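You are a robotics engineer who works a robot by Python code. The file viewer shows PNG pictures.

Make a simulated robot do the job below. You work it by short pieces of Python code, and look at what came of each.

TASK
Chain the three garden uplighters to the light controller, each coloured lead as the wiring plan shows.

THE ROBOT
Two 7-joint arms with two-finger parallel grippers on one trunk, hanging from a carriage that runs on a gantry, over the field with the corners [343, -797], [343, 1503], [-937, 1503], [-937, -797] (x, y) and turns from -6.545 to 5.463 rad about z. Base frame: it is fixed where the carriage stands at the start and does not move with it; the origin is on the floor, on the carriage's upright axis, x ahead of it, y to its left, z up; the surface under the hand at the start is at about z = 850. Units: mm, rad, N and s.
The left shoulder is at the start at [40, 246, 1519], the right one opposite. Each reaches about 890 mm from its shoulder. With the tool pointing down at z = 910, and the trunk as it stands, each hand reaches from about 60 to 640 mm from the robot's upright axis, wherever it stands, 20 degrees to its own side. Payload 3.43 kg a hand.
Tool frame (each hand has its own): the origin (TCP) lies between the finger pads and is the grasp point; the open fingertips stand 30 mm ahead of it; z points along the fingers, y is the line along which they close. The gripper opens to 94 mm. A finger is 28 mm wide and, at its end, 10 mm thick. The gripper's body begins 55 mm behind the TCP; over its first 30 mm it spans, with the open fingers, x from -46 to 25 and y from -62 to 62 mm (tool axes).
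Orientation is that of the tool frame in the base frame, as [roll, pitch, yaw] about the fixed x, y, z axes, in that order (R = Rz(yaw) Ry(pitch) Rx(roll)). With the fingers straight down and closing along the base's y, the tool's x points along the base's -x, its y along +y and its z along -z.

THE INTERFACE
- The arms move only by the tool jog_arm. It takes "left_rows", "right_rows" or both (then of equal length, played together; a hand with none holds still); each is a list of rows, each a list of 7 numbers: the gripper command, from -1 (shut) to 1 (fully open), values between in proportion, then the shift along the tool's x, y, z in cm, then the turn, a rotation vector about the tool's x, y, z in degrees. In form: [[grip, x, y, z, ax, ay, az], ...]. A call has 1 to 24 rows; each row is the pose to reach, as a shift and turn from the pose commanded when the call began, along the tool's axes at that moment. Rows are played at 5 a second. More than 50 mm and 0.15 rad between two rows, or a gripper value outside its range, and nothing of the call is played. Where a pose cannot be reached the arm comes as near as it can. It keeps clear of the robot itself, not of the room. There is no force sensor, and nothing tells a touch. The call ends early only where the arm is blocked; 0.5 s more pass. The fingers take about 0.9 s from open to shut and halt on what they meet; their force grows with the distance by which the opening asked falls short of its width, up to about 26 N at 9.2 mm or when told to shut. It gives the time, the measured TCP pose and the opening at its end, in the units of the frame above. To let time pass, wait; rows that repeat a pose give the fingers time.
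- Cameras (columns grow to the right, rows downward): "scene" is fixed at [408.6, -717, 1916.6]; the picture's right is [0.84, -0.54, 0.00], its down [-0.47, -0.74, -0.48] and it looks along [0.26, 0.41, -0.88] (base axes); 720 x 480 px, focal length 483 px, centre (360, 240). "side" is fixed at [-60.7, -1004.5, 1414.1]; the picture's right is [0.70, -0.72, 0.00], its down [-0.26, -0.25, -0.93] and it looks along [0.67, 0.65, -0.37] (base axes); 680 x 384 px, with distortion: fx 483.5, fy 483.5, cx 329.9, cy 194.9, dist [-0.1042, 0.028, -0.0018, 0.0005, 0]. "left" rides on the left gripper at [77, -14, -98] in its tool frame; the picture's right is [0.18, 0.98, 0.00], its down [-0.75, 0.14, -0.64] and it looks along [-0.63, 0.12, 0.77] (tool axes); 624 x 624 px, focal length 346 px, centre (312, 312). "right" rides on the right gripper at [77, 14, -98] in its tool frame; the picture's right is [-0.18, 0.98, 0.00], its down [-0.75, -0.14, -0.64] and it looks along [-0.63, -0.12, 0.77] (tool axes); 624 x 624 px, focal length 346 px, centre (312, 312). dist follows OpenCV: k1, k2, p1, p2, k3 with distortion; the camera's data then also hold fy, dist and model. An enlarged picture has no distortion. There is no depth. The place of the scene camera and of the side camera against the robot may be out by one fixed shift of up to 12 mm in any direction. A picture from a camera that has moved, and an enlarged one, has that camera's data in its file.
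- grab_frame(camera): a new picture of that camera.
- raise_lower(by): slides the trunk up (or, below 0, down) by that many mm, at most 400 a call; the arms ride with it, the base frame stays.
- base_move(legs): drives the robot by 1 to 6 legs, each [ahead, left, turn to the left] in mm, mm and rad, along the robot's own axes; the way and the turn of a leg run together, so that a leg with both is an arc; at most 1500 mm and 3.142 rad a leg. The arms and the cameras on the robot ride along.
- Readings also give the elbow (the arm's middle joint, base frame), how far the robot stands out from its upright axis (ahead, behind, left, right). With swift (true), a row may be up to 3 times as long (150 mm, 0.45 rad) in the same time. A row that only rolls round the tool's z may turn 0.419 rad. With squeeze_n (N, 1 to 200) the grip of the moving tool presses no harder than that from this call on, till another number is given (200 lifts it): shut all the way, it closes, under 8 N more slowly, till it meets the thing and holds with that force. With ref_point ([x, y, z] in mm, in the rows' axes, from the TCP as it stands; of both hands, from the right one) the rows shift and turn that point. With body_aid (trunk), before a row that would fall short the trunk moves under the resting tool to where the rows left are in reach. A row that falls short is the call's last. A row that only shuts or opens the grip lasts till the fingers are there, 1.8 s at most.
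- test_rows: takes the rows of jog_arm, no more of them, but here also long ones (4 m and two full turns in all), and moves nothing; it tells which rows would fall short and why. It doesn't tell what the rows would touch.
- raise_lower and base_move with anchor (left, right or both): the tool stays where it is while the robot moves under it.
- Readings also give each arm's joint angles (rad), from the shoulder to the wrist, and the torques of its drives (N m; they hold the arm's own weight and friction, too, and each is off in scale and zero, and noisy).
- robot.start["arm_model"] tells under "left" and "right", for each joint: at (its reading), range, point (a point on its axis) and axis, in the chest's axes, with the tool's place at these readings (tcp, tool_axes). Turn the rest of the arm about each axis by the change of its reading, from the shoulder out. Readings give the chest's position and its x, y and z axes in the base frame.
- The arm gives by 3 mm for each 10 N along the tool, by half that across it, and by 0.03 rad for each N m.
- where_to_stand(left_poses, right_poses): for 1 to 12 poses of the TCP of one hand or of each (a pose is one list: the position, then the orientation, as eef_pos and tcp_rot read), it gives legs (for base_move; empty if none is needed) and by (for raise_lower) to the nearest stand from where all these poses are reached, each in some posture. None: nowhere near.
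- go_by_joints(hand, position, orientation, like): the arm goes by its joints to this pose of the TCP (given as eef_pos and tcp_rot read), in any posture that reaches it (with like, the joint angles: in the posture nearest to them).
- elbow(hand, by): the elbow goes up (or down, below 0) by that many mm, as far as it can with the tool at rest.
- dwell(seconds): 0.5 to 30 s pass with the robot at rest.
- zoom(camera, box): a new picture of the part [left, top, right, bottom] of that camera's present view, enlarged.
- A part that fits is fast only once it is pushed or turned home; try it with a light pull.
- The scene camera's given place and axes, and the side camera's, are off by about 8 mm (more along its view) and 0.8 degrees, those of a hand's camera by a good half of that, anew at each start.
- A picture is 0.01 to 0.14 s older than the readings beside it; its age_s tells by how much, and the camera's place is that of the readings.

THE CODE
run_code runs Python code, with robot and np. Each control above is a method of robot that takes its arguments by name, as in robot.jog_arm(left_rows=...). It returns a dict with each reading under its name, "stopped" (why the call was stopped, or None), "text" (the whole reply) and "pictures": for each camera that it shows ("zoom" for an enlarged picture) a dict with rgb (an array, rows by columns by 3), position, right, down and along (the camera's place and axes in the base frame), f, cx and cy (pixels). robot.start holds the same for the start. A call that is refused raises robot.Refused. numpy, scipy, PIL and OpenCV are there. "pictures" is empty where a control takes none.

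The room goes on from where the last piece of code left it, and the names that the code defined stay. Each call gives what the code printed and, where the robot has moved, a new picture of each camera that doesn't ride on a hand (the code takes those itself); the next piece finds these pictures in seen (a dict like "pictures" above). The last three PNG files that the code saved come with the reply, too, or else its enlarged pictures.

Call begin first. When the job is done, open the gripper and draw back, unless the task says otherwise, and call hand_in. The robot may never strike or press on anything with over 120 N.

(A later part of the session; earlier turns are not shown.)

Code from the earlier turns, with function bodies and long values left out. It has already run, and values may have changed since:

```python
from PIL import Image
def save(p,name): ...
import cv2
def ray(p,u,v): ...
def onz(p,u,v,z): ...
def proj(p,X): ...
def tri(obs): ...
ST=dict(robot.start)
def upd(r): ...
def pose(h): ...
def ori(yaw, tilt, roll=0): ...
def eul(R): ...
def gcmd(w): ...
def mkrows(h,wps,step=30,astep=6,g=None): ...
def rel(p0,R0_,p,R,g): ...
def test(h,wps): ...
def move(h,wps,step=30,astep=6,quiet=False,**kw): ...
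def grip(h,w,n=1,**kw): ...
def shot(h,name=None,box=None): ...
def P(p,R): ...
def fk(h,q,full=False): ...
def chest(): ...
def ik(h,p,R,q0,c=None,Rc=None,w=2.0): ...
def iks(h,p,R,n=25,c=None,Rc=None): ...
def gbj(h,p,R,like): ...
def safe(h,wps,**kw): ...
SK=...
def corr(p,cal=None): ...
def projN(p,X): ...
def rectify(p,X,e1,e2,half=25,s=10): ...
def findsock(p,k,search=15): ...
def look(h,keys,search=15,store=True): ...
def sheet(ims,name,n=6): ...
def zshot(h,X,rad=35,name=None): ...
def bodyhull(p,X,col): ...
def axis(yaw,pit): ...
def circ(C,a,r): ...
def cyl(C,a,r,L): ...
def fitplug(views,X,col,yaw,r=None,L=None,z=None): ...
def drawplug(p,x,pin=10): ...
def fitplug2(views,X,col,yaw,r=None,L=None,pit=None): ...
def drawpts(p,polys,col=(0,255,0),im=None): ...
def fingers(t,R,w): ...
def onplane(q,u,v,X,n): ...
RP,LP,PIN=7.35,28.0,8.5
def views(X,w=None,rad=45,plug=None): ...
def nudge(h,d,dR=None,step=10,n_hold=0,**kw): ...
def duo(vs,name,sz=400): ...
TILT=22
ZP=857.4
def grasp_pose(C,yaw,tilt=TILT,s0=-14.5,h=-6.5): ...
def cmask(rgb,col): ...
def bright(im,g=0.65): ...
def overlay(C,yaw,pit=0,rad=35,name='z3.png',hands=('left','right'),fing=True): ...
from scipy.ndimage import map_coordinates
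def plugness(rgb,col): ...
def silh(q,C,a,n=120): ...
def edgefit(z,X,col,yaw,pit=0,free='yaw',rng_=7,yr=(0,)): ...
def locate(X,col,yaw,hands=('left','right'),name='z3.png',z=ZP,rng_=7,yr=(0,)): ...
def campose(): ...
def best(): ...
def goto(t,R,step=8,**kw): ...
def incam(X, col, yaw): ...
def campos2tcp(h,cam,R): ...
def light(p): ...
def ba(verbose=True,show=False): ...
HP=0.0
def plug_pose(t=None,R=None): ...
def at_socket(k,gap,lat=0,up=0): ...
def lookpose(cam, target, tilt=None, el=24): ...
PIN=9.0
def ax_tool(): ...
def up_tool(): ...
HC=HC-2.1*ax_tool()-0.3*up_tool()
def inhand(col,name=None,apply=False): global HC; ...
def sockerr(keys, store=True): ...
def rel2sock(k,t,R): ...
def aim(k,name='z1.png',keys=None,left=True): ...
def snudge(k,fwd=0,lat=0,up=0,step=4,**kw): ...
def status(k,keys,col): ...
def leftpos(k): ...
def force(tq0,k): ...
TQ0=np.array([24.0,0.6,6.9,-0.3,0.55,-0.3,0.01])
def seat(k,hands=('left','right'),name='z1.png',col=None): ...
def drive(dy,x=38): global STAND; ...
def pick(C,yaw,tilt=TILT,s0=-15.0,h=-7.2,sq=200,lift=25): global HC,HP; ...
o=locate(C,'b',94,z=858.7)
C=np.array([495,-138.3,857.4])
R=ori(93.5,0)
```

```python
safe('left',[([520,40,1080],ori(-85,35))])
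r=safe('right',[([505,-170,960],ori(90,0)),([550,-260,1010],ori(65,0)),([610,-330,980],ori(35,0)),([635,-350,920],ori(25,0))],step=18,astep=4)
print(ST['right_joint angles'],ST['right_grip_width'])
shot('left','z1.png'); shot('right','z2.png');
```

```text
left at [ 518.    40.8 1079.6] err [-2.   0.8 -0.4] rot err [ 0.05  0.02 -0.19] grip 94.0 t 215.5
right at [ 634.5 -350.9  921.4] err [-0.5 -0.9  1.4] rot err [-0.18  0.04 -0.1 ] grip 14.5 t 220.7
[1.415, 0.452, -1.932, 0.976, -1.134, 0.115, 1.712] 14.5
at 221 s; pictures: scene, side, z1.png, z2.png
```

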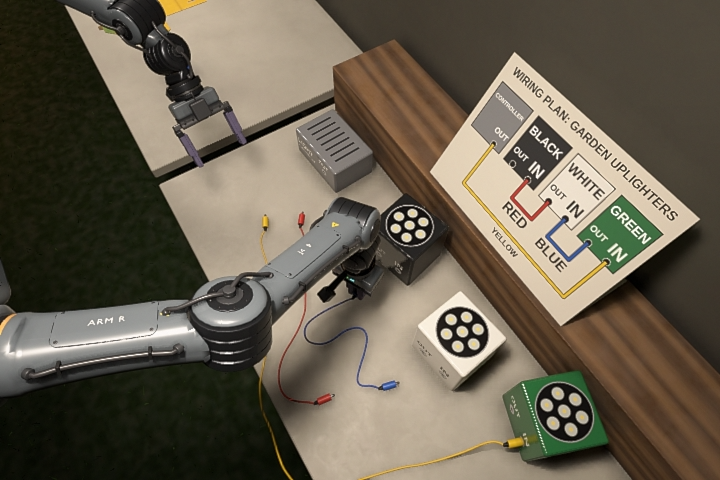

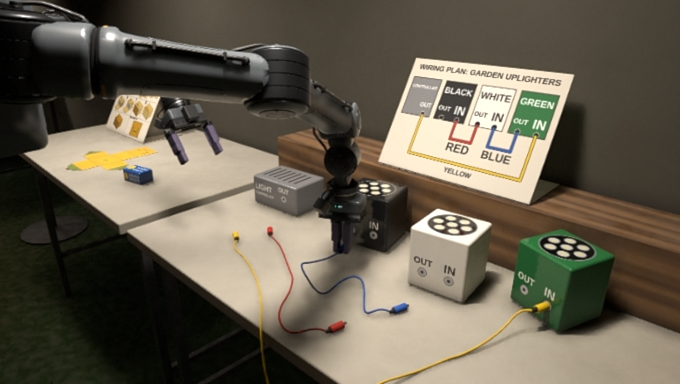

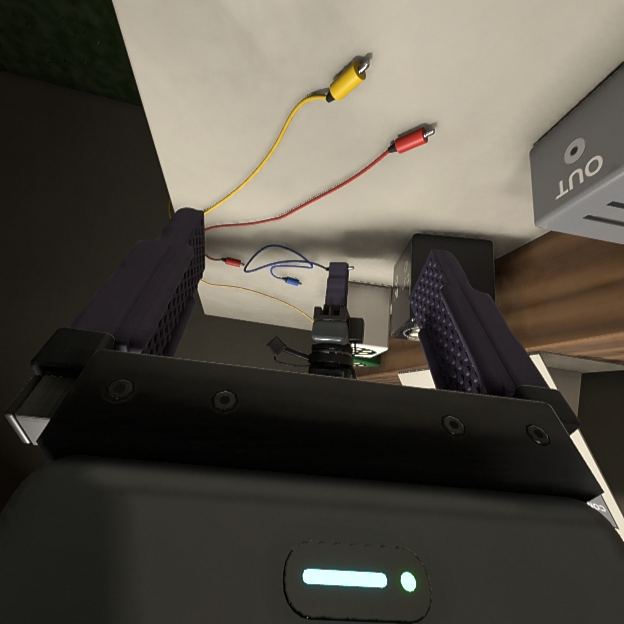

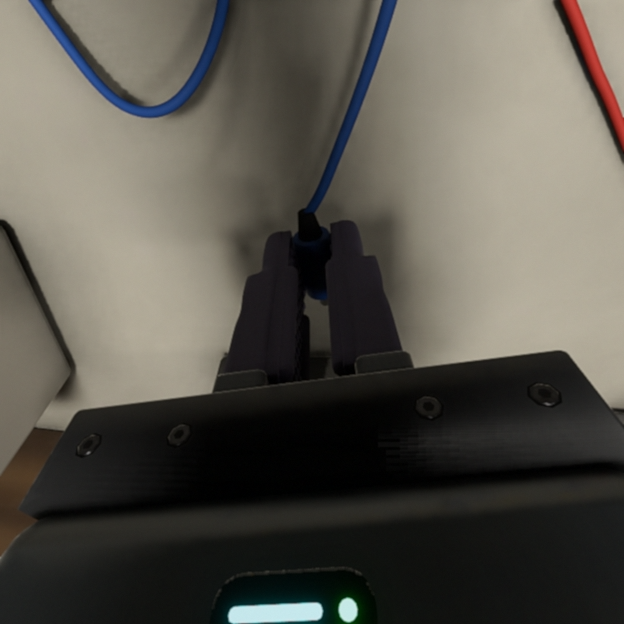

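```python
safe('right',[([635,-352,895],ori(25,0)),([635,-352,884.6],ori(25,0))],step=8)
grip('right',20,n=2); grip('right',30,n=2)
nudge('right',[-20,0,70],step=20); safe('right',[([560,-340,1040],ori(5,20))])
safe('left',[([540,40,1090],ori(-75,35))])
drive(-370)
ims=look('right',['gOUT','wOUT','wIN','kIN','kOUT'],search=10)[0]+look('left',['kOUT','kIN','wOUT','wIN'],search=10)[0]
C=np.array([585.,-550,858.5]); t,R=grasp_pose(C,-10)
tl,Rl=lookpose(C+axis(105,33)*320,C); print(tl)
safe('left',[(tl,Rl)])
safe('right',[([560,-570,990],ori(-10,22)),(t+[0,0,35],R)]); print(ST['right_joint angles'])
ims+=look('right',['gOUT','wOUT','wIN'],search=10)[0]; sheet(ims,'z1.png')
ba()
o=locate(C,'b',-10,z=858.5,rng_=10)
```

```text
right at [ 636.1 -349.9  884.4] err [ 1.1  2.1 -0.2] rot err [ 0.46 -0.1  -0.1 ] grip 14.5 t 222.7
grip 19.6 None
grip 29.6 None
right at [ 615.6 -352.6  954. ] grip 29.6 
right at [ 558.9 -337.7 1041. ] err [-1.1  2.3  1. ] rot err [ 0.17 -0.38  0.07] grip 29.6 t 227.6
left at [ 540.3   38.8 1088.3] err [ 0.3 -1.2 -1.7] rot err [-0.03  0.07  0.26] grip 94.0 t 228.5
None [41.3, -446.6, -0.005] [ 542.9 -333.7 1089.9] [ 561.  -711.5 1040.8]
[ 549.81 -404.5   992.53]
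left at [ 550.7 -404.9  992.2] err [ 0.89 -0.4  -0.33] rot err [ 0.13 -0.1   0.18] grip 94.0 t 233.1
right at [ 573.2 -546.3  918.3] err [ 0.76  1.48 -0.66] rot err [-0.14  0.02  0.23] grip 29.6 t 236.1
[1.304, 0.365, -1.805, 1.511, -1.108, -0.597, 2.827]
left [-0.96  1.77 -3.43] [-0.06 -0.38  0.07]
right [-1.78  1.37  1.49] [-0.1   0.14  0.36]
stands [[ 0.76 -0.5  -0.08 -0.14]
 [-0.55 -0.02  0.58  0.03]
 [ 0.54 -1.43 -0.61 -0.22]]
cOUT [732.99 -27.6  895.66] 0 9
gIN [ 737.48 -778.13  895.86] -21.7 4
gOUT [ 759.56 -722.67  895.9 ] -21.7 8
kIN [ 738.47 -354.3   895.13] 13.3 19
kOUT [ 724.64 -295.83  895.18] 13.3 16
wIN [ 684.21 -596.82  895.36] 6.5 14
wOUT [ 677.39 -537.24  895.54] 6.5 8
rms mm 0.6112604509313944 max 2.371230980908649
left plug [ 585.88 -552.44  858.5 ] yaw -16.0 score 0.54
right plug [ 585.15 -552.04  858.5 ] yaw -16.4 score 0.39
tri [ 585.65 -552.21  858.39] [0.3 0.3]
at 236 s; pictures: scene, side, z1.png, z3.png
```

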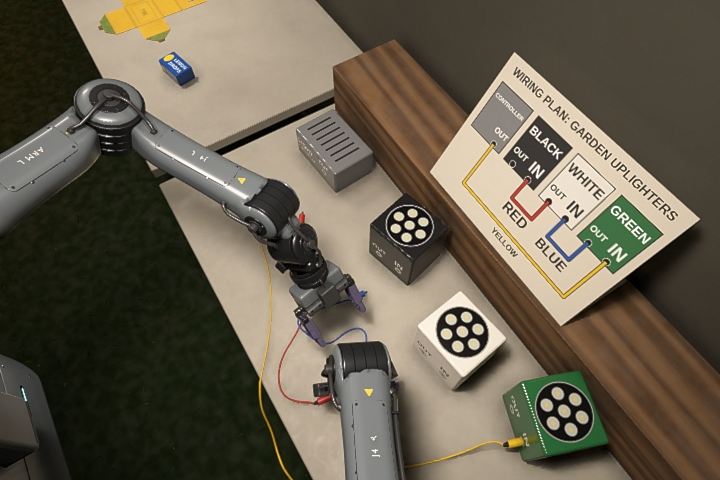

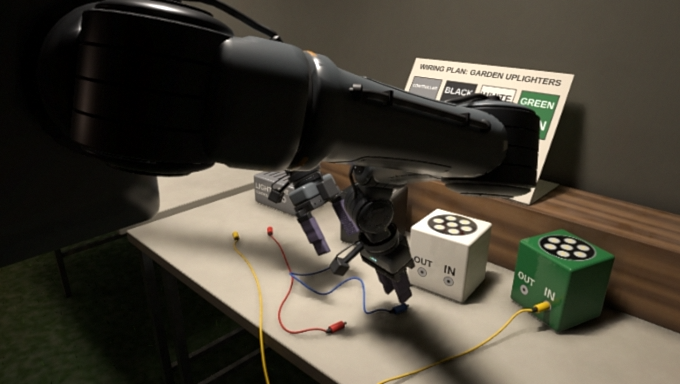

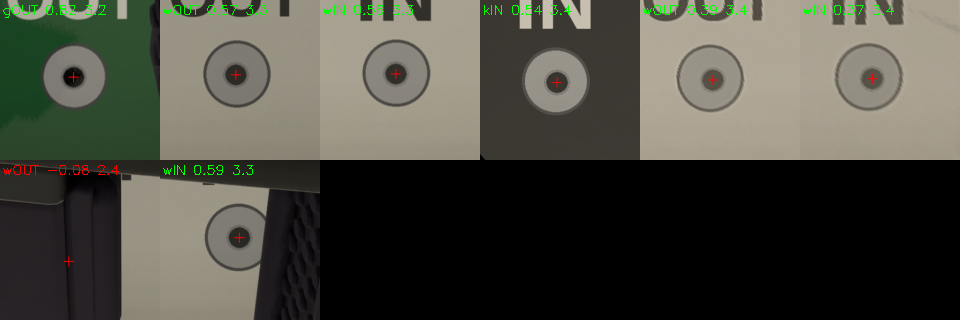

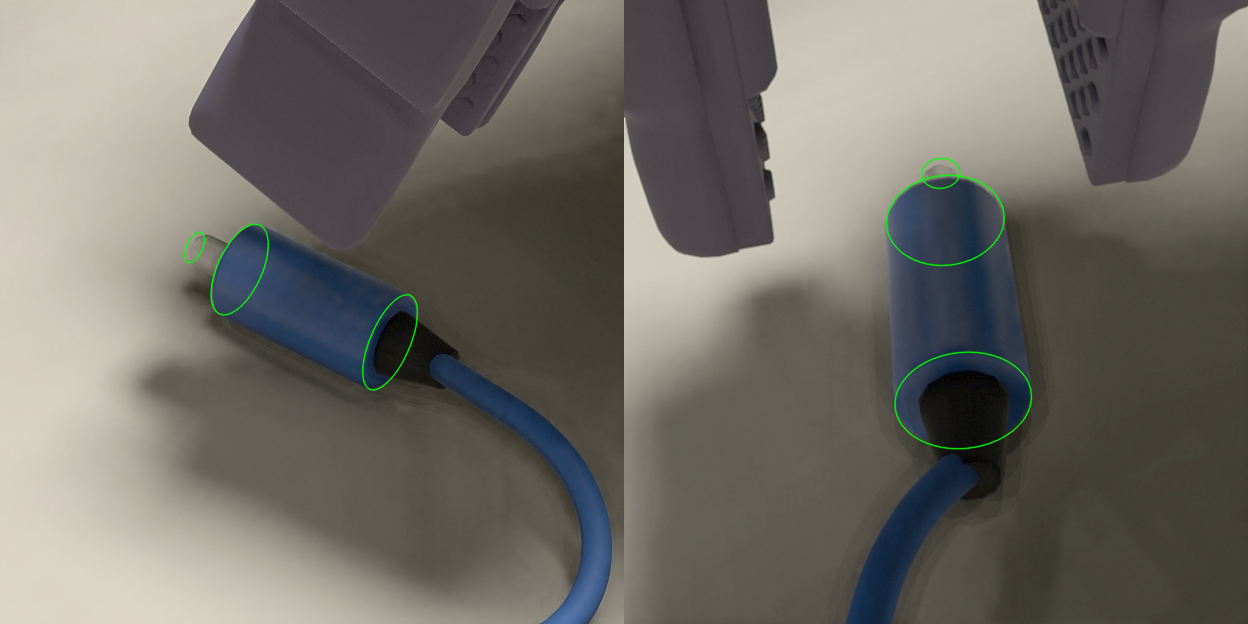

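```python
t,R=grasp_pose(o['tri'],-16.2); print(test('right',[(t,R)]))
pick(o['tri'],-16.2,h=-7.3,s0=-15.2); print(ST['right_joint angles'])
p=shot('right'); t,R=campose(); q=corr(p)
for uv in [(80,411),(567,351),(20,510)]:
    print(R.T@(onplane(q,*uv,t+R@[25,0,0],R[:,0])-t), R.T@(onplane(q,*uv,t+R@[0,0,-55],R[:,2])-t))
C,yw,pt=plug_pose()
tl,Rl=lookpose(C+axis(yw+97,22)*290,C); print(tl)
overlay(C,yw,pt,name='z1.png');
```

```text
every row is in reach
right at [ 573.6 -549.1  897.3] grip 29.6 
right at [ 572.4 -547.9  885.2] grip 29.6 
right at [ 571.9 -548.5  882.2] grip 30.0 
err [-0.29  0.4  -0.51]
grip 13.5 None
right at [ 572.1 -548.4  908.4] grip 13.5 
[1.171, 0.354, -1.637, 1.443, -1.199, -0.723, 2.85]
[ 25.   -44.48 -57.21] [ 22.27 -47.57 -55.  ]
[ 25.    46.84 -57.42] [ 22.    48.92 -55.  ]
[ 25.   -44.8  -75.53] [-21.36 -97.52 -55.  ]
[ 612.27 -409.98  974.68]
at 241 s; pictures: scene, side, z1.png
```

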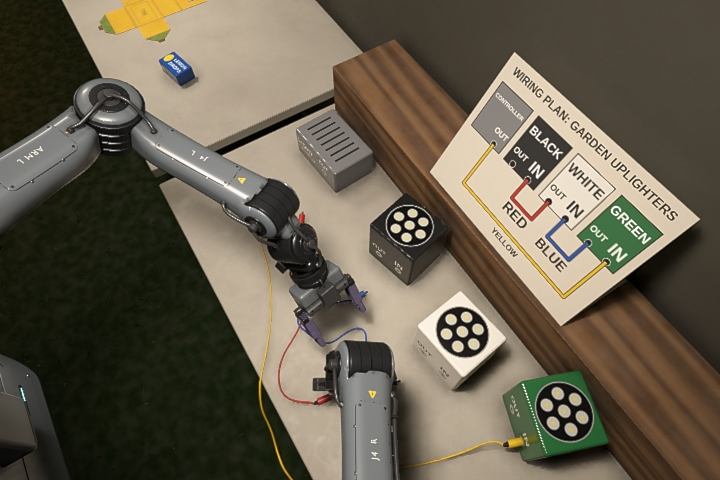

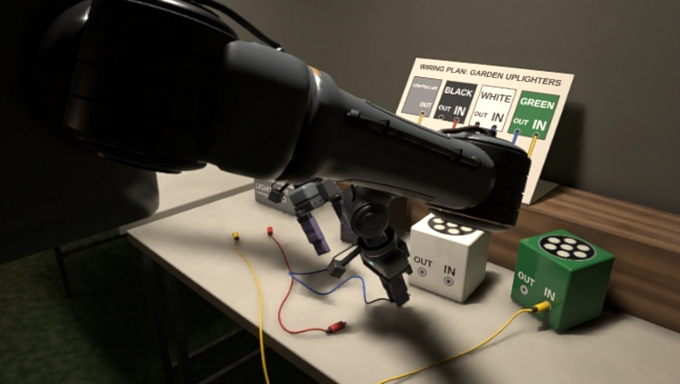

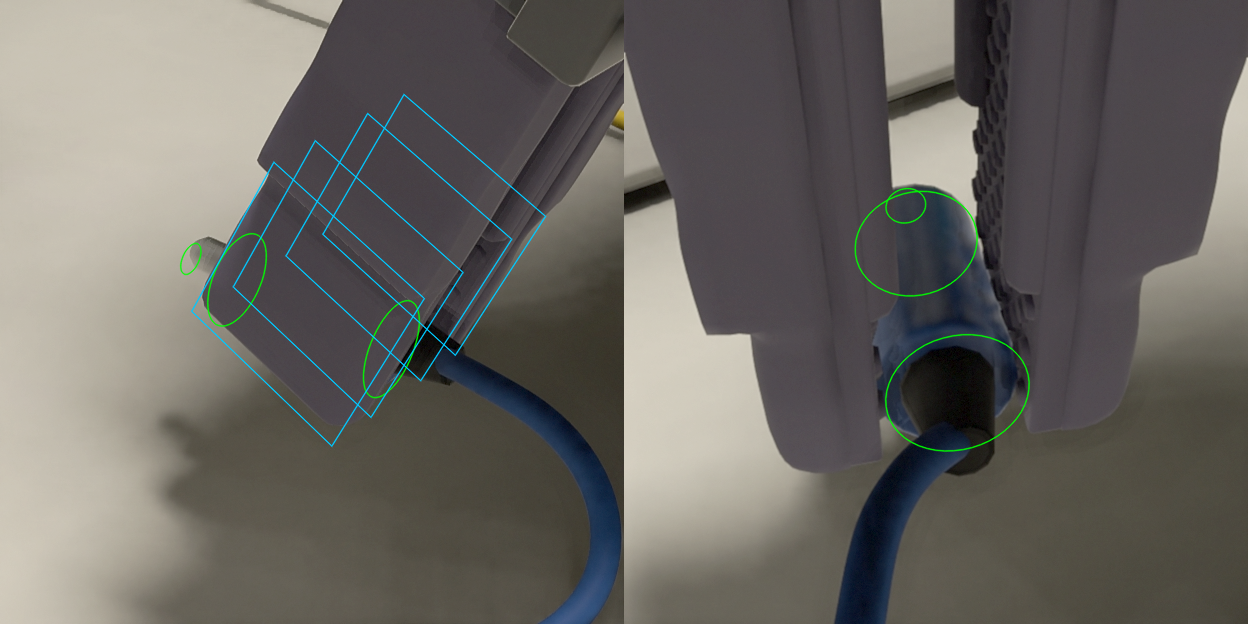

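```python
def sideview(col,name='z1.png',dist=290):
    C,yw,pt=plug_pose()
    tl,Rl=lookpose(C+axis(yw+89,14)*dist,C); print('left to',tl)
    if safe('left',[(tl,Rl)],quiet=True) is None: return
    inhand(col,apply=True); inhand(col,apply=True)
    C,yw,pt=plug_pose(); print(HC)
    return overlay(C,yw,pt,rad=40,name=name)
safe('right',[([575,-600,950],ori(-5,22)),([575,-660,935],ori(10,22))],step=15,astep=4)
zs=sideview('b')
```

```text
right at [ 575.8 -659.6  936.1] err [0.8 0.4 1.1] rot err [0.16 0.2  0.31] grip 13.5 t 243.6
left to [ 566.5  -502.69  980.13]
in-hand shift (tool) [-0.52  0.53 -0.35] score 0.22
in-hand shift (tool) [-0.02  0.01 -0.01] score 0.23
[-3.36  0.54 28.56]
at 245 s; pictures: scene, side, z1.png
```

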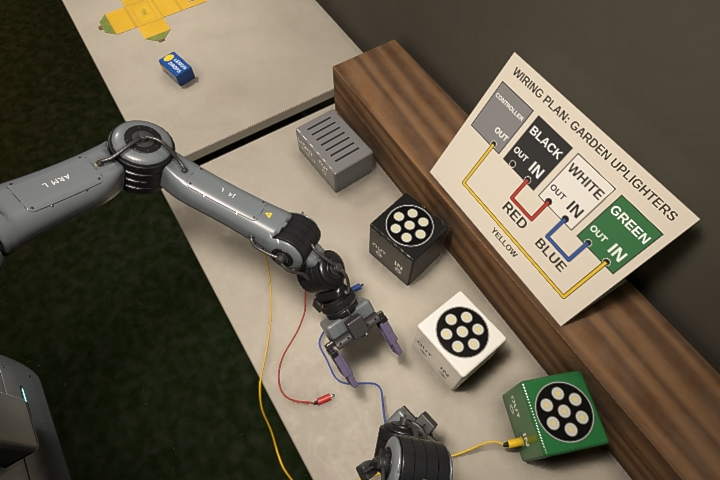

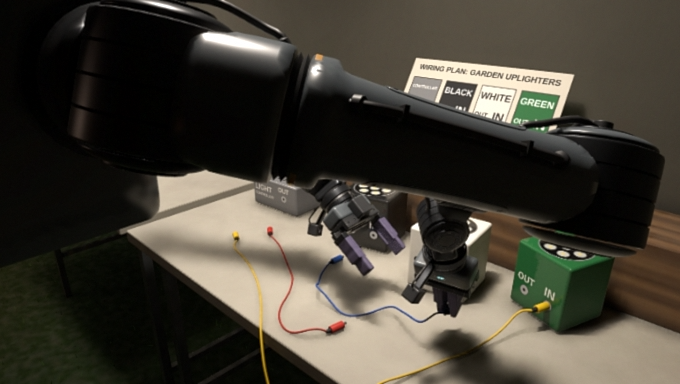

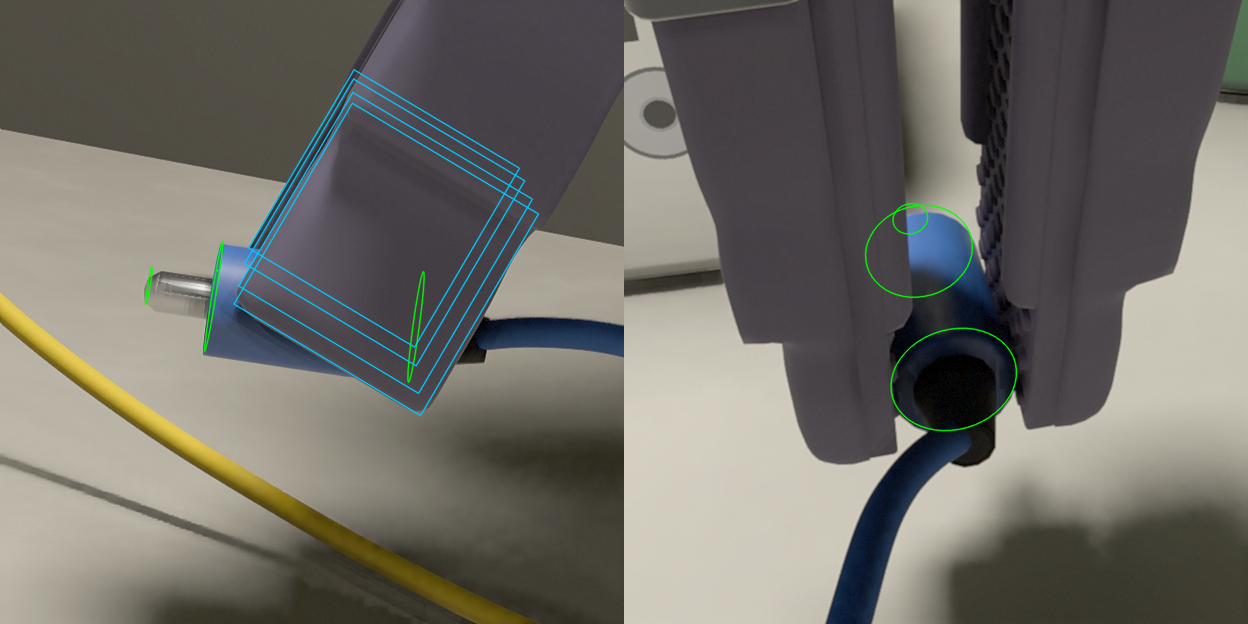

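```python
HC=HC-0.5*up_tool()
ROLL=10
def at_socket(k,gap,lat=0,up=0):
    X,yaw=SK[k]; R=ori(yaw,TILT-HP,ROLL); a=axis(yaw,0)
    C=X-a*(gap+PIN+LP/2)+axis(yaw+90,0)*lat+[0,0,up]
    return C-R@HC,R
safe('left',[([570,-520,1040],ori(-70,45)),([585,-545,1065],ori(-55,42))])
t,R=at_socket('gOUT',45,-6,25); t2,R2=at_socket('gOUT',16,4.5,0)
safe('right',[(t,R),(t2,R2)],step=10,astep=4); print(ST['right_joint angles'])
e=aim('gOUT',keys=['wIN'])
z=zshot('right',SK['gOUT'][0],25); yaw=SK['gOUT'][1]
Image.fromarray(bright(rectify(z,SK['gOUT'][0],axis(yaw-90,0),np.array([0,0,-1.]),half=15,s=20))).save('z2.png'); shot('left','z3.png');
```

```text
left at [ 587.  -546.2 1063.5] err [ 2.  -1.2 -1.5] rot err [ 0.19 -0.26 -0.09] grip 94.0 t 246.6
right at [ 710.4 -704.1  919.1] err [ 0.1  -0.5  -2.04] rot err [-0.24 -0.09  0.23] grip 13.5 t 250.3
[1.201, 0.541, -1.553, 1.054, -0.859, -0.354, 2.349]
seen [] gap,lat,up [15.55  3.74 -1.53] yaw,pitch [0.17 0.15]
at 250 s; pictures: scene, side, z1.png, z2.png, z3.png
```

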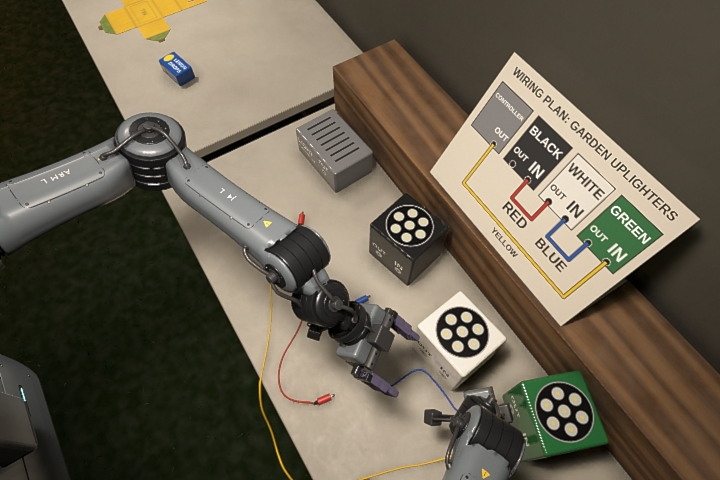

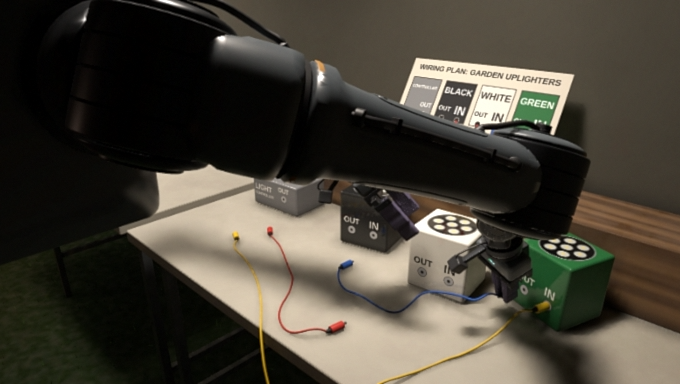

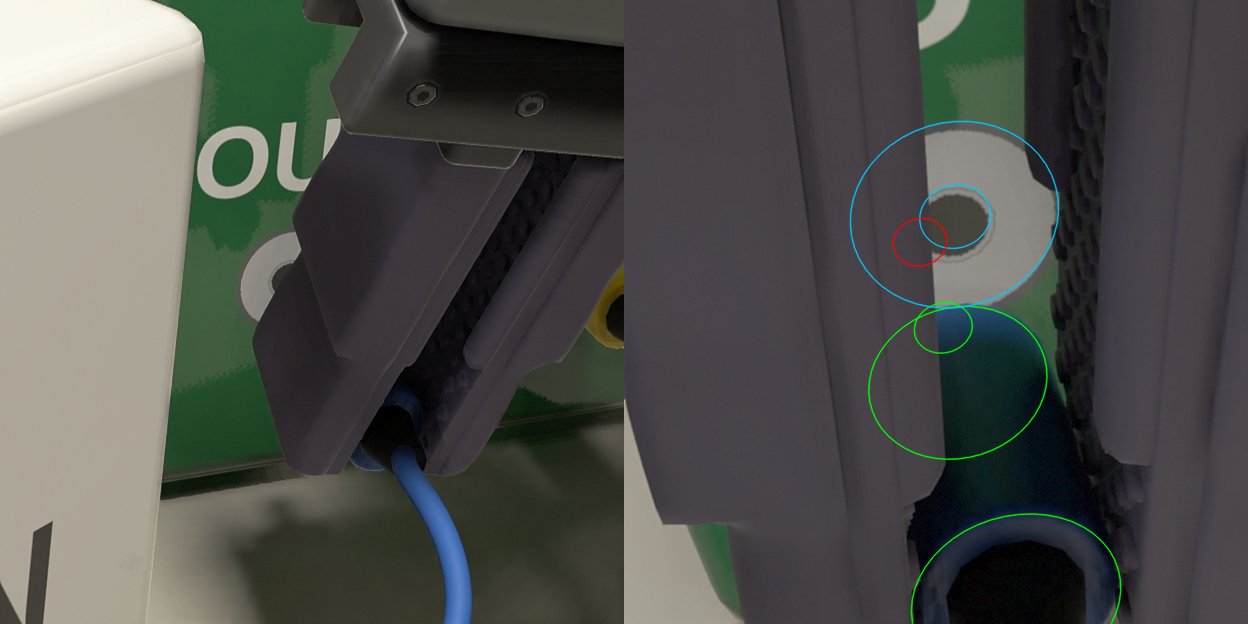

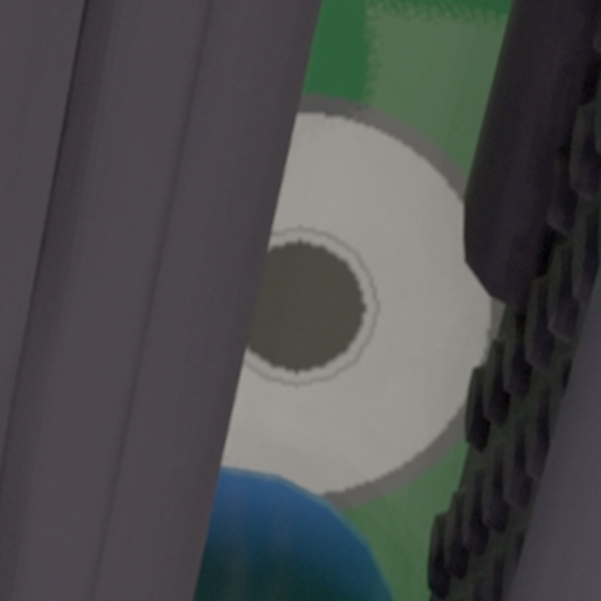

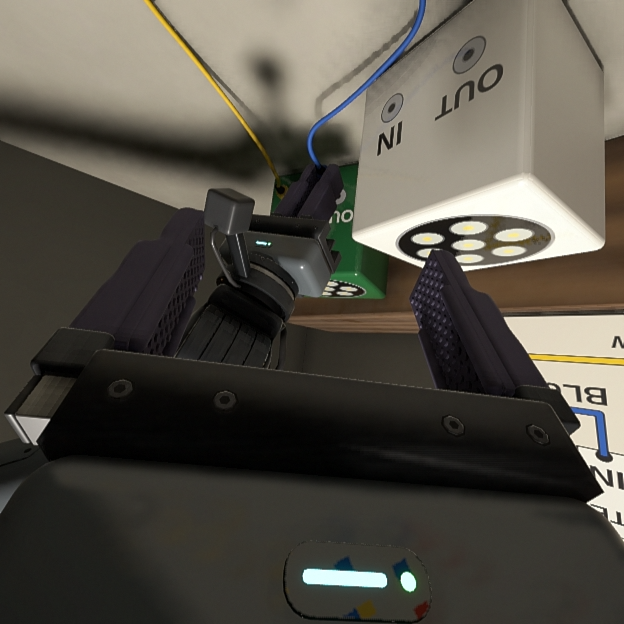

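```python
def findarc(k,search=3.5):
    X,yaw=SK[k]; z=zshot('right',X,25); e1=axis(yaw-90,0); e2=np.array([0,0,-1.]); s=20
    im=rectify(z,X,e1,e2,half=16,s=s); g=np.log(cv2.GaussianBlur(im.astype(np.float32).mean(2),(0,0),2)+5)
    a1=np.radians(np.linspace(-80,75,32)-ROLL); a2=np.radians(np.linspace(25,80,16)-ROLL)
    def sc(c):
        v=lambda a,r: map_coordinates(g,[320+s*(c[1]-r*np.sin(a)),320+s*(c[0]+r*np.cos(a))],order=1,mode='nearest')
        return -(np.clip(v(a1,3.55)-v(a1,2.95),-.3,.6).mean()+.5*np.clip(v(a2,9.35)-v(a2,9.95),-.3,.5).mean())
    gr=np.arange(-search,search+.01,.25); c=np.array(min(([i,j] for i in gr for j in gr),key=sc))
    # centre of the near-best plateau
    gr=np.arange(-.5,.51,.05); cs=np.array([[c[0]+i,c[1]+j] for i in gr for j in gr]); ss=np.array([sc(x) for x in cs]); c=cs[ss<ss.min()*.95].mean(0)
    im=bright(im); cv2.circle(im,(int(320+s*c[0]),int(320+s*c[1])),65,(0,255,0),1); cv2.circle(im,(int(320+s*c[0]),int(320+s*c[1])),193,(0,255,0),1)
    return z,projN(corr(z),X+e1*c[0]+e2*c[1]),-ss.min(),cv2.resize(im,(320,320),interpolation=cv2.INTER_AREA)
ARCS=[]
def est(k,keys=(),arc=True):
    A=[];b=[];seen_=[]
    out=look('right',keys,search=6,store=False)[1] if keys else {}
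    if arc:
        z,u,s,im=findarc(k); cv2.putText(im,f'{s:.2f}',(4,20),0,.6,(255,255,0),1); ARCS.append(im)
        if s>.3: out[k]=(z,u)
    for kk,(p,u) in out.items():
        q=corr(p); o_,d=ray(q,*u); M=np.eye(3)-np.outer(d,d); w=.15 if kk==k else .4; A.append(M/w); b.append(M@(SK[kk][0]-o_)/w)
    t2,R2=campose(); t1,R1=pose('right'); A.append(np.eye(3)/.7); b.append((t1-t2)/2/.7)
    dl=np.linalg.lstsq(np.vstack(A),np.concatenate(b),rcond=None)[0]
    e,ang=rel2sock(k,t2+dl,R2); print('  gap,lat,up',e,'ang',ang,'| readings',rel2sock(k,*best())[0],list(out)); return e
e=est('gOUT')
snudge('gOUT',e[0]-10,-e[1],-e[2]); e=est('gOUT')
snudge('gOUT',e[0]-7,-e[1]*.7,-e[2]*.7); e=est('gOUT')
sheet(ARCS,'z2.png',3); ARCS.clear()
e=aim('gOUT',keys=['wIN'])
```

```text
gap,lat,up [15.26  3.28 -1.  ] ang [0.17 0.15] | readings [15.55  3.78 -1.52] ['gOUT']
right at [ 714.2 -709.6  920.7] grip 13.5 
  gap,lat,up [ 9.75  0.82 -0.38] ang [0.22 0.05] | readings [ 9.85  1.06 -0.56] ['gOUT']
right at [ 716.9 -710.4  920.5] grip 13.5 
  gap,lat,up [ 7.52  0.06 -0.51] ang [0.2  0.01] | readings [ 7.81  0.23 -1.01] ['gOUT']
seen [] gap,lat,up [ 7.81  0.32 -1.  ] yaw,pitch [0.2  0.01]
at 252 s; pictures: scene, side, z2.png, z1.png
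```

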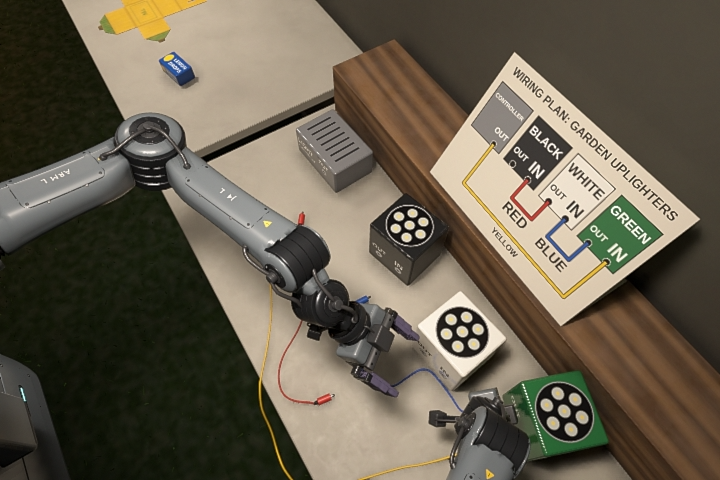

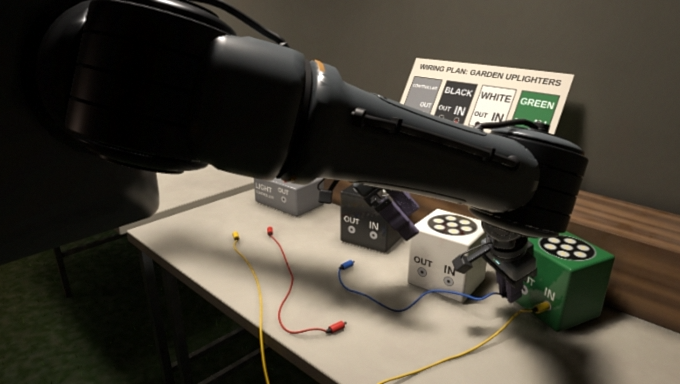

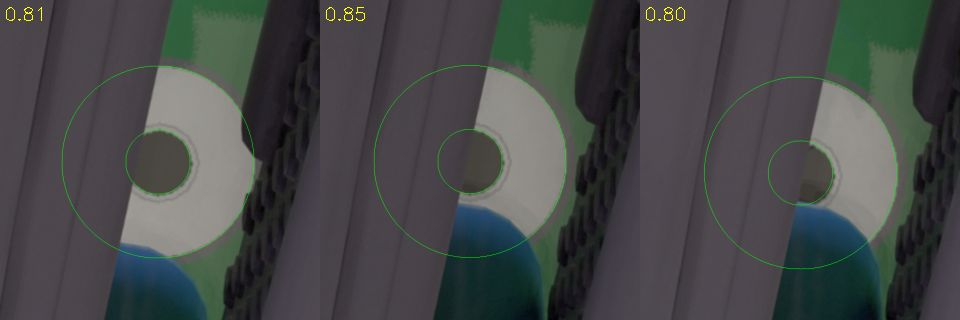

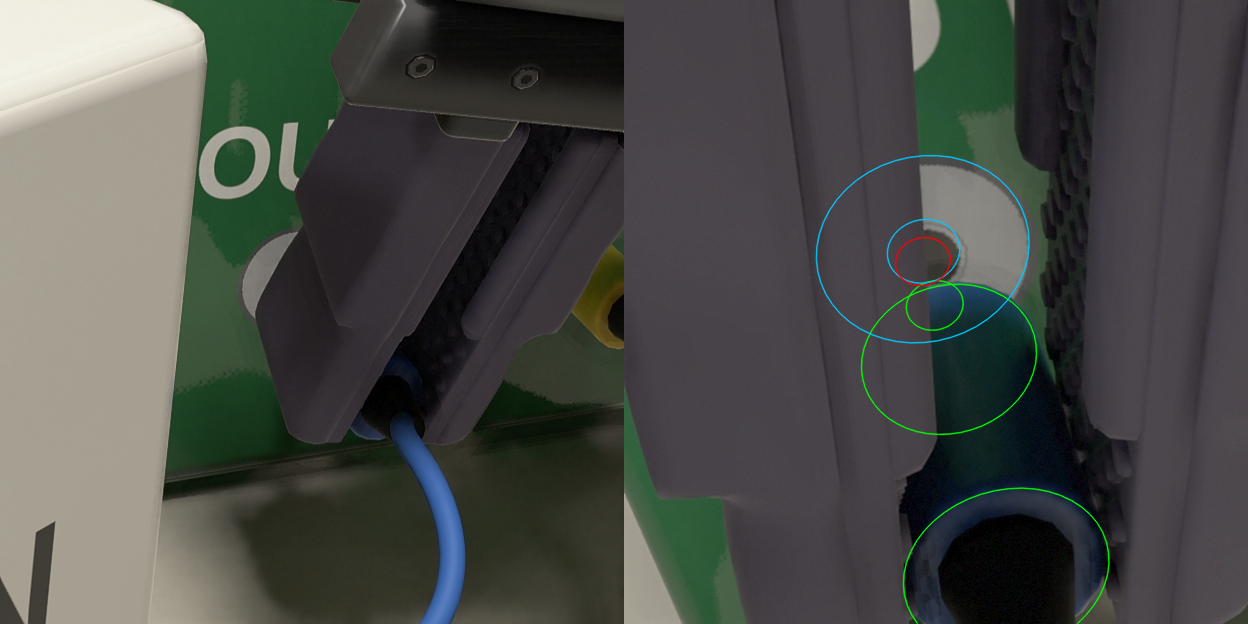

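```python
CMD=0
def push(k,col,gap0,keys=(),up0=0,fmax=12.5):
    global TQ0,CMD
    snudge(k,gap0-2.5,0,up0,n_hold=1); TQ0=np.array(ST['right_joint torques']); CMD=2.5
    for i in range(14):
        d=2.0 if i<5 else 1.5
        snudge(k,d,0,0.15 if i>2 else 0,n_hold=1); CMD-=d
        e=est(k,keys,arc=False); F=force(TQ0,k); print('  cmd',CMD,'force',F)
        if F[0]>fmax or (F[0]>8 and e[0]>-1.8): break
    inhand(col); return e
e=push('gOUT','b',7.5,up0=0.3)
e=aim('gOUT',keys=['wIN'])
```

```text
right at [ 721.5 -712.7  921.6] grip 13.5 
right at [ 723.8 -713.1  920.3] grip 13.5 
  gap,lat,up [ 0.72  0.31 -0.23] ang [0.2  0.08] | readings [ 0.75  0.27 -0.29] []
  cmd 0.5 force [-0.23 -0.27  0.19]
right at [ 723.9 -713.9  921.5] grip 13.5 
  gap,lat,up [-0.52  0.09 -0.07] ang [ 0.25 -0.1 ] | readings [-0.53  0.08 -0.06] []
  cmd -1.5 force [ 0.12 -0.68  2.17]
right at [ 725.8 -714.2  921.1] grip 13.5 
  gap,lat,up [-1.94  0.37 -0.45] ang [ 0.29 -0.15] | readings [-1.96  0.34 -0.43] []
  cmd -3.5 force [ 1.77 -1.36  1.83]
right at [ 726.3 -714.5  920.8] grip 13.5 
  gap,lat,up [-3.15 -0.23 -0.22] ang [ 0.26 -0.35] | readings [-3.15 -0.22 -0.21] []
  cmd -5.5 force [ 4.66 -0.59  0.63]
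right at [ 728.3 -716.4  920.5] grip 13.5 
  gap,lat,up [-4.89 -0.3  -0.61] ang [ 0.26 -0.41] | readings [-4.9  -0.31 -0.6 ] []
  cmd -7.5 force [ 5.88  0.02 -0.32]
right at [ 728.5 -716.6  920.5] grip 13.5 
  gap,lat,up [-5.11 -0.51 -0.25] ang [ 0.42 -0.4 ] | readings [-5.13 -0.51 -0.24] []
  cmd -9.0 force [ 6.57 -0.37 -0.59]
right at [ 728.4 -716.5  920.5] grip 13.5 
  gap,lat,up [-5.07 -0.17 -0.6 ] ang [ 0.16 -0.56] | readings [-5.07 -0.16 -0.61] []
  cmd -10.5 force [8.76 0.35 0.76]
right at [ 728.8 -716.6  920.5] grip 13.5 
  gap,lat,up [-5.45 -0.14 -0.62] ang [ 0.11 -0.61] | readings [-5.44 -0.14 -0.64] []
  cmd -12.0 force [ 9.74  0.56 -0.42]
right at [ 731.7 -717.7  920.8] grip 13.5 
  gap,lat,up [-8.44 -0.67 -0.48] ang [ 0.06 -0.56] | readings [-8.44 -0.7  -0.49] []
  cmd -13.5 force [ 8.49 -0.03  0.22]
right at [ 732.7 -717.4  920.7] grip 13.5 
  gap,lat,up [-9.42 -0.79 -1.5 ] ang [ 0.11 -0.73] | readings [-9.44 -0.76 -1.46] []
  cmd -15.0 force [ 9.27 -0.23 -0.17]
right at [ 732.7 -717.5  920.7] grip 13.5 
  gap,lat,up [-9.47 -0.81 -1.53] ang [ 0.18 -0.81] | readings [-9.52 -0.87 -1.48] []
  cmd -16.5 force [11.22 -0.12 -0.2 ]
right at [ 732.7 -717.5  920.7] grip 13.5 
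  gap,lat,up [-9.79  0.08 -1.33] ang [ 0.19 -0.78] | readings [-9.8   0.08 -1.32] []
  cmd -18.0 force [13.78  0.13 -1.75]
in-hand shift (tool) [ 2.3  -0.66  1.8 ] score 0.14
seen [] gap,lat,up [-9.79  0.08 -1.33] yaw,pitch [ 0.19 -0.78]
at 259 s; pictures: scene, side, z1.png
```

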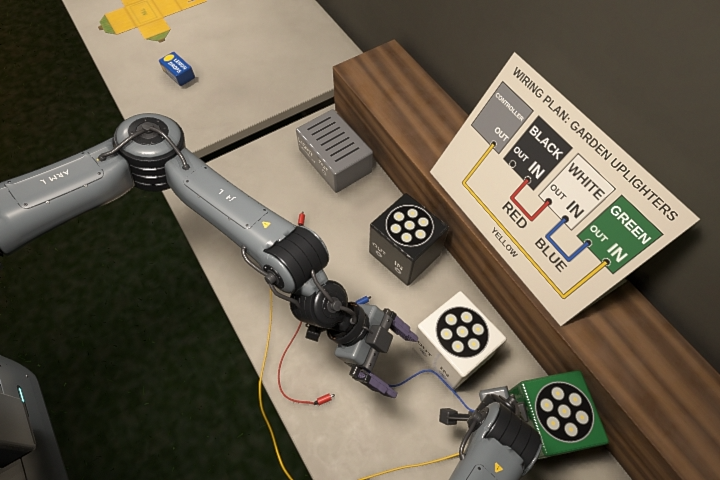

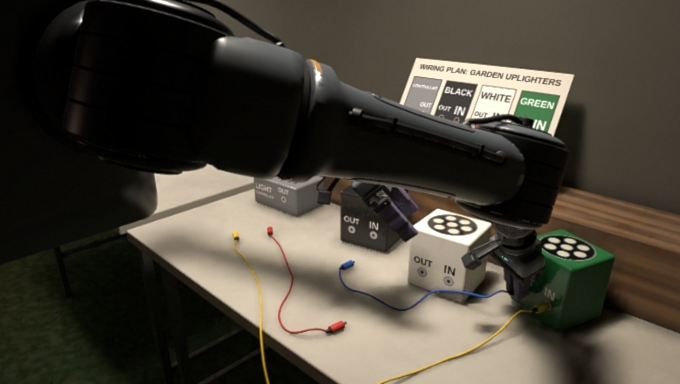

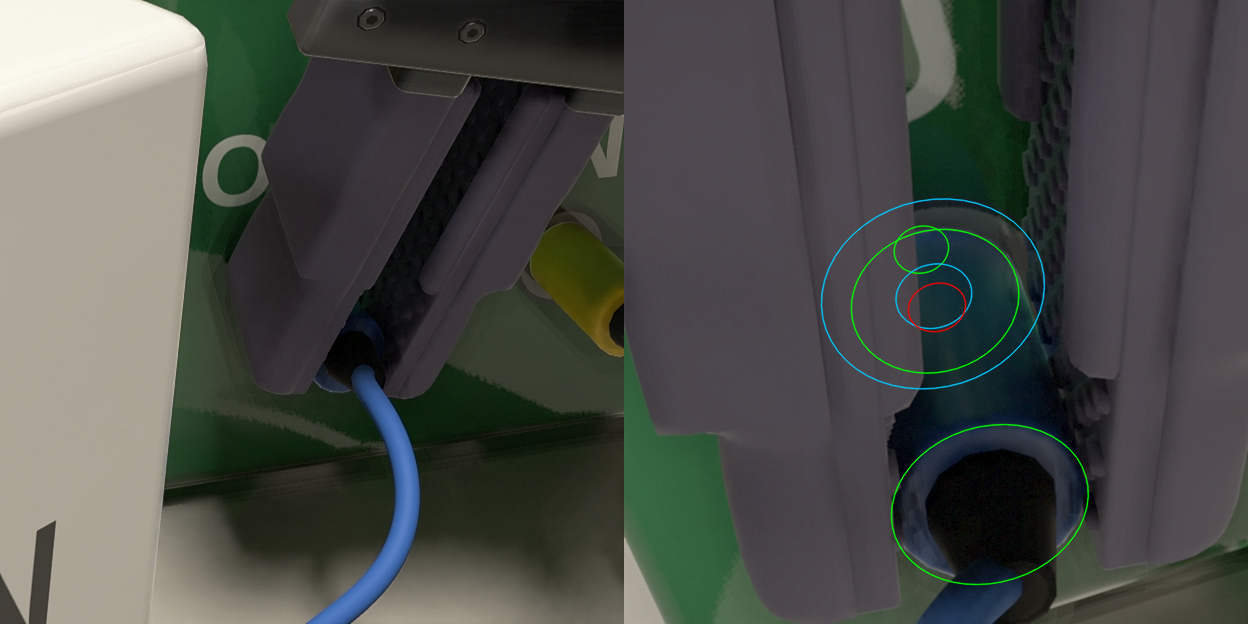

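```python
def pulltest(k,e,keys=()):
    lag=e[0]-CMD; print('lag',lag)
    snudge(k,-lag,0,-.4,n_hold=1); e1=est(k,keys,arc=False); print('  force',force(TQ0,k))
    snudge(k,-2.7,0,0,n_hold=1); e2=est(k,keys,arc=False); print('  force',force(TQ0,k))
    snudge(k,2.9,0,0,n_hold=1); e3=est(k,keys,arc=False); print('  force',force(TQ0,k))
    return e2[0]-e[0]<1.8
def release(k):
    grip('right',30,n=2); t,R=pose('right'); u=R@up_tool(); a=axis(SK[k][1],0)
    nudge('right',u*10-a*5); nudge('right',u*55-a*18,step=15)
ok=pulltest('gOUT',e); print(ok)
if ok:
    release('gOUT'); seat('gOUT')
    grip('right',50); safe('right',[([700,-745,1060],ori(-15,8))]); 
    z=zshot('right',(SK['gOUT'][0]+SK['gIN'][0])/2,60); Image.fromarray(z['rgb'][::-1,::-1]).save('z2.png')
```

```text
lag 8.208045277980665
right at [ 732.6 -717.3  920.5] grip 13.5 
  gap,lat,up [-10.32   0.04  -1.12] ang [ 0.04 -0.27] | readings [-10.32   0.01  -1.13] []
  force [ 1.03 -0.74  4.04]
right at [ 732.4 -717.3  920.4] grip 13.5 
  gap,lat,up [-9.38  0.16 -0.03] ang [-0.1  -0.12] | readings [-9.4   0.12 -0.01] []
  force [-4.64 -2.15  6.6 ]
right at [ 732.4 -717.3  920.4] grip 13.5 
  gap,lat,up [-9.35  0.14 -0.06] ang [-0.04 -0.2 ] | readings [-9.38  0.11 -0.01] []
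  force [-2.48 -2.5   6.45]
True
grip 29.9 None
right at [ 727.1 -717.7  932.4] grip 29.9 
right at [ 707.2 -720.2  985.9] grip 29.9 
grip 49.5 None
right at [ 699.8 -744.3 1060.6] err [-0.2  0.7  0.6] rot err [-0.44  0.04 -0.11] grip 49.5 t 266.5
at 266 s; pictures: scene, side, z1.png, z2.png
```

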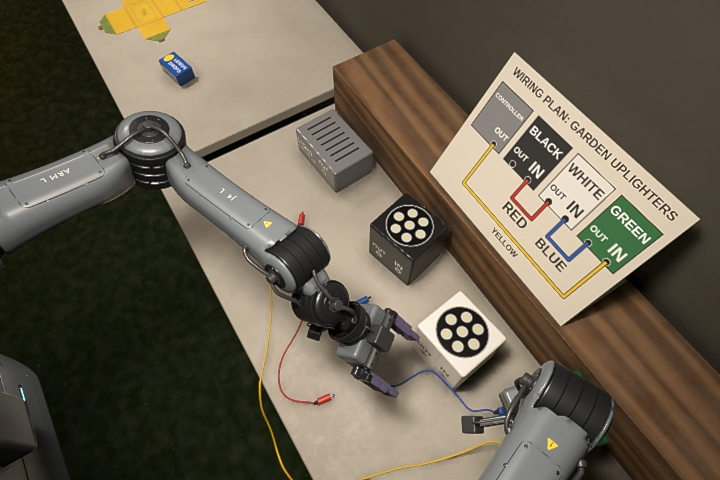

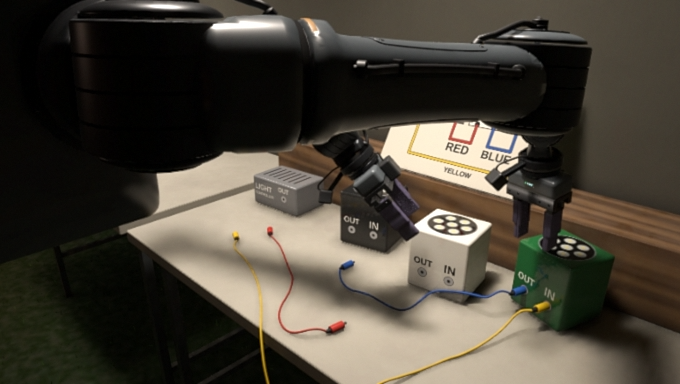

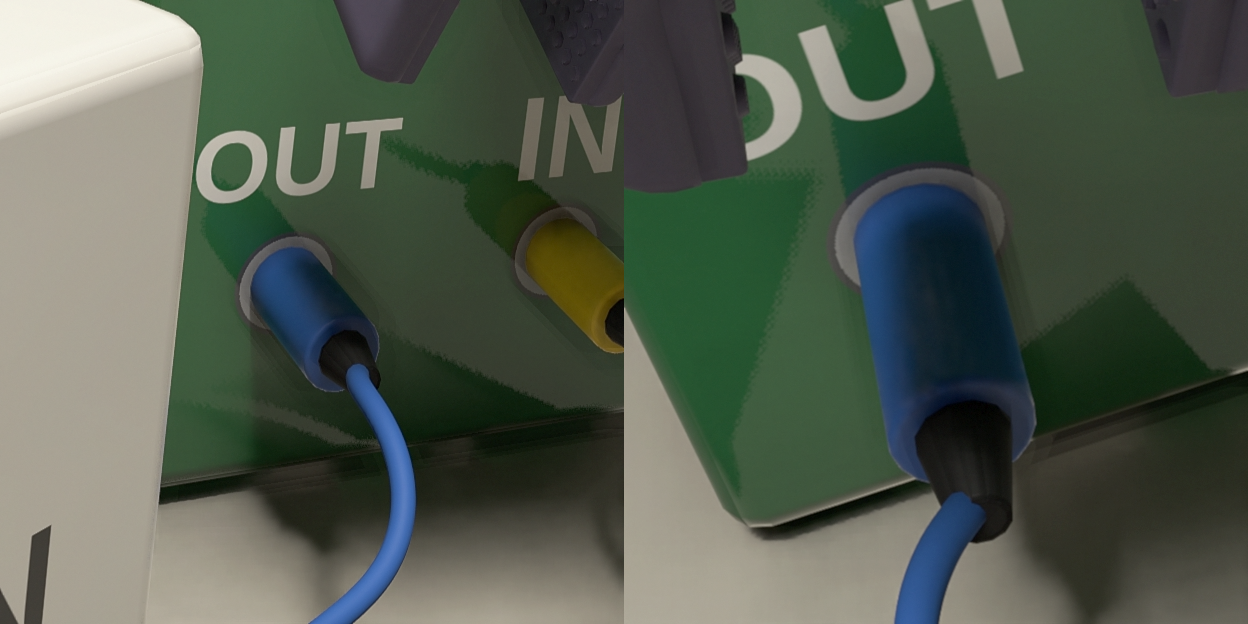

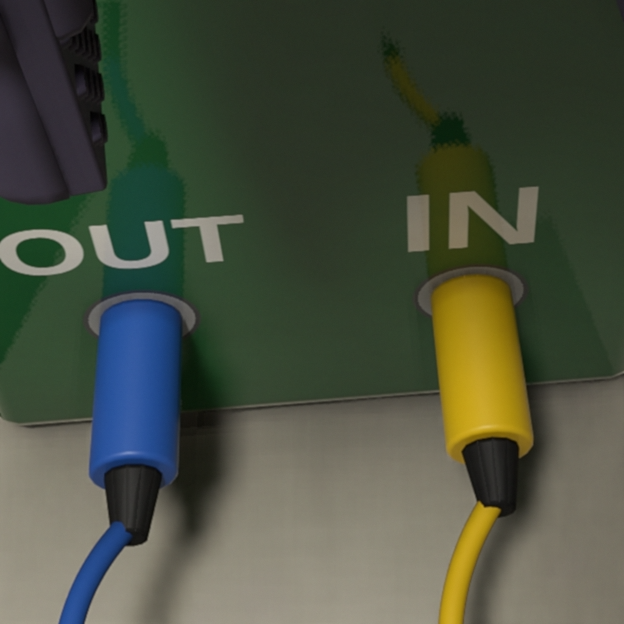

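```python
print(onz(seen['scene'],363,299,858),onz(seen['scene'],324,399,858))
safe('left',[([540,-330,1090],ori(-80,35))])
safe('right',[([580,-680,1070],ori(10,20))]); grip('right',30)
drive(190)
ims=look('right',['wOUT','wIN','kIN','kOUT'],search=10)[0]+look('left',['kOUT','kIN','cOUT'],search=10)[0]
C=onz(seen['scene'],363,299,858)+[0,-3,0]; C[2]=858.5
t,R=grasp_pose(C,10)
tl,Rl=lookpose(C+axis(108,33)*320,C); print(tl)
safe('left',[(tl,Rl)])
safe('right',[([590,-400,1010],ori(10,22)),(t+[0,0,55],R)]); print(ST['right_joint angles'])
ims+=look('right',['kIN','kOUT','wOUT'],search=10)[0]; sheet(ims,'z1.png')
ba(verbose=False); shot('right','z2.png')
o=locate(C,'b',10,z=858.5,rng_=12,yr=(-20,-10,0,10,20))
```

```text
[ 640.77 -364.01  858.  ] [ 449.39 -510.41  858.  ]
left at [ 539.3 -330.9 1090.3] err [-0.7 -0.9  0.3] rot err [0.16 0.34 0.34] grip 94.0 t 268.5
right at [ 579.1 -679.4 1069.6] err [-0.9  0.6 -0.4] rot err [ 0.26 -0.07 -0.02] grip 49.5 t 270.1
grip 29.4 None
None [37.3, -255.9, 0.004] [ 535.1 -138.3 1088.5] [ 576.7 -488.3 1069.8]
[ 598.01 -223.55  992.53]
left at [ 598.2 -222.   992.5] err [ 0.19  1.55 -0.03] rot err [-0.06  0.01 -0.23] grip 94.0 t 274.4
right at [ 627.9 -371.6  938.9] err [-0.31 -2.37 -0.06] rot err [ 0.17 -0.15  0.12] grip 29.4 t 276.8
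[1.351, 0.436, -1.792, 1.405, -0.934, -0.407, 2.279]
left plug [ 638.89 -363.11  858.5 ] yaw -3.5 score 0.49
right plug [ 636.53 -363.1   858.5 ] yaw -3.4 score 0.42
tri [ 638.24 -363.12  857.82] [0.91 0.91]
at 277 s; pictures: scene, side, z1.png, z2.png, z3.png
```

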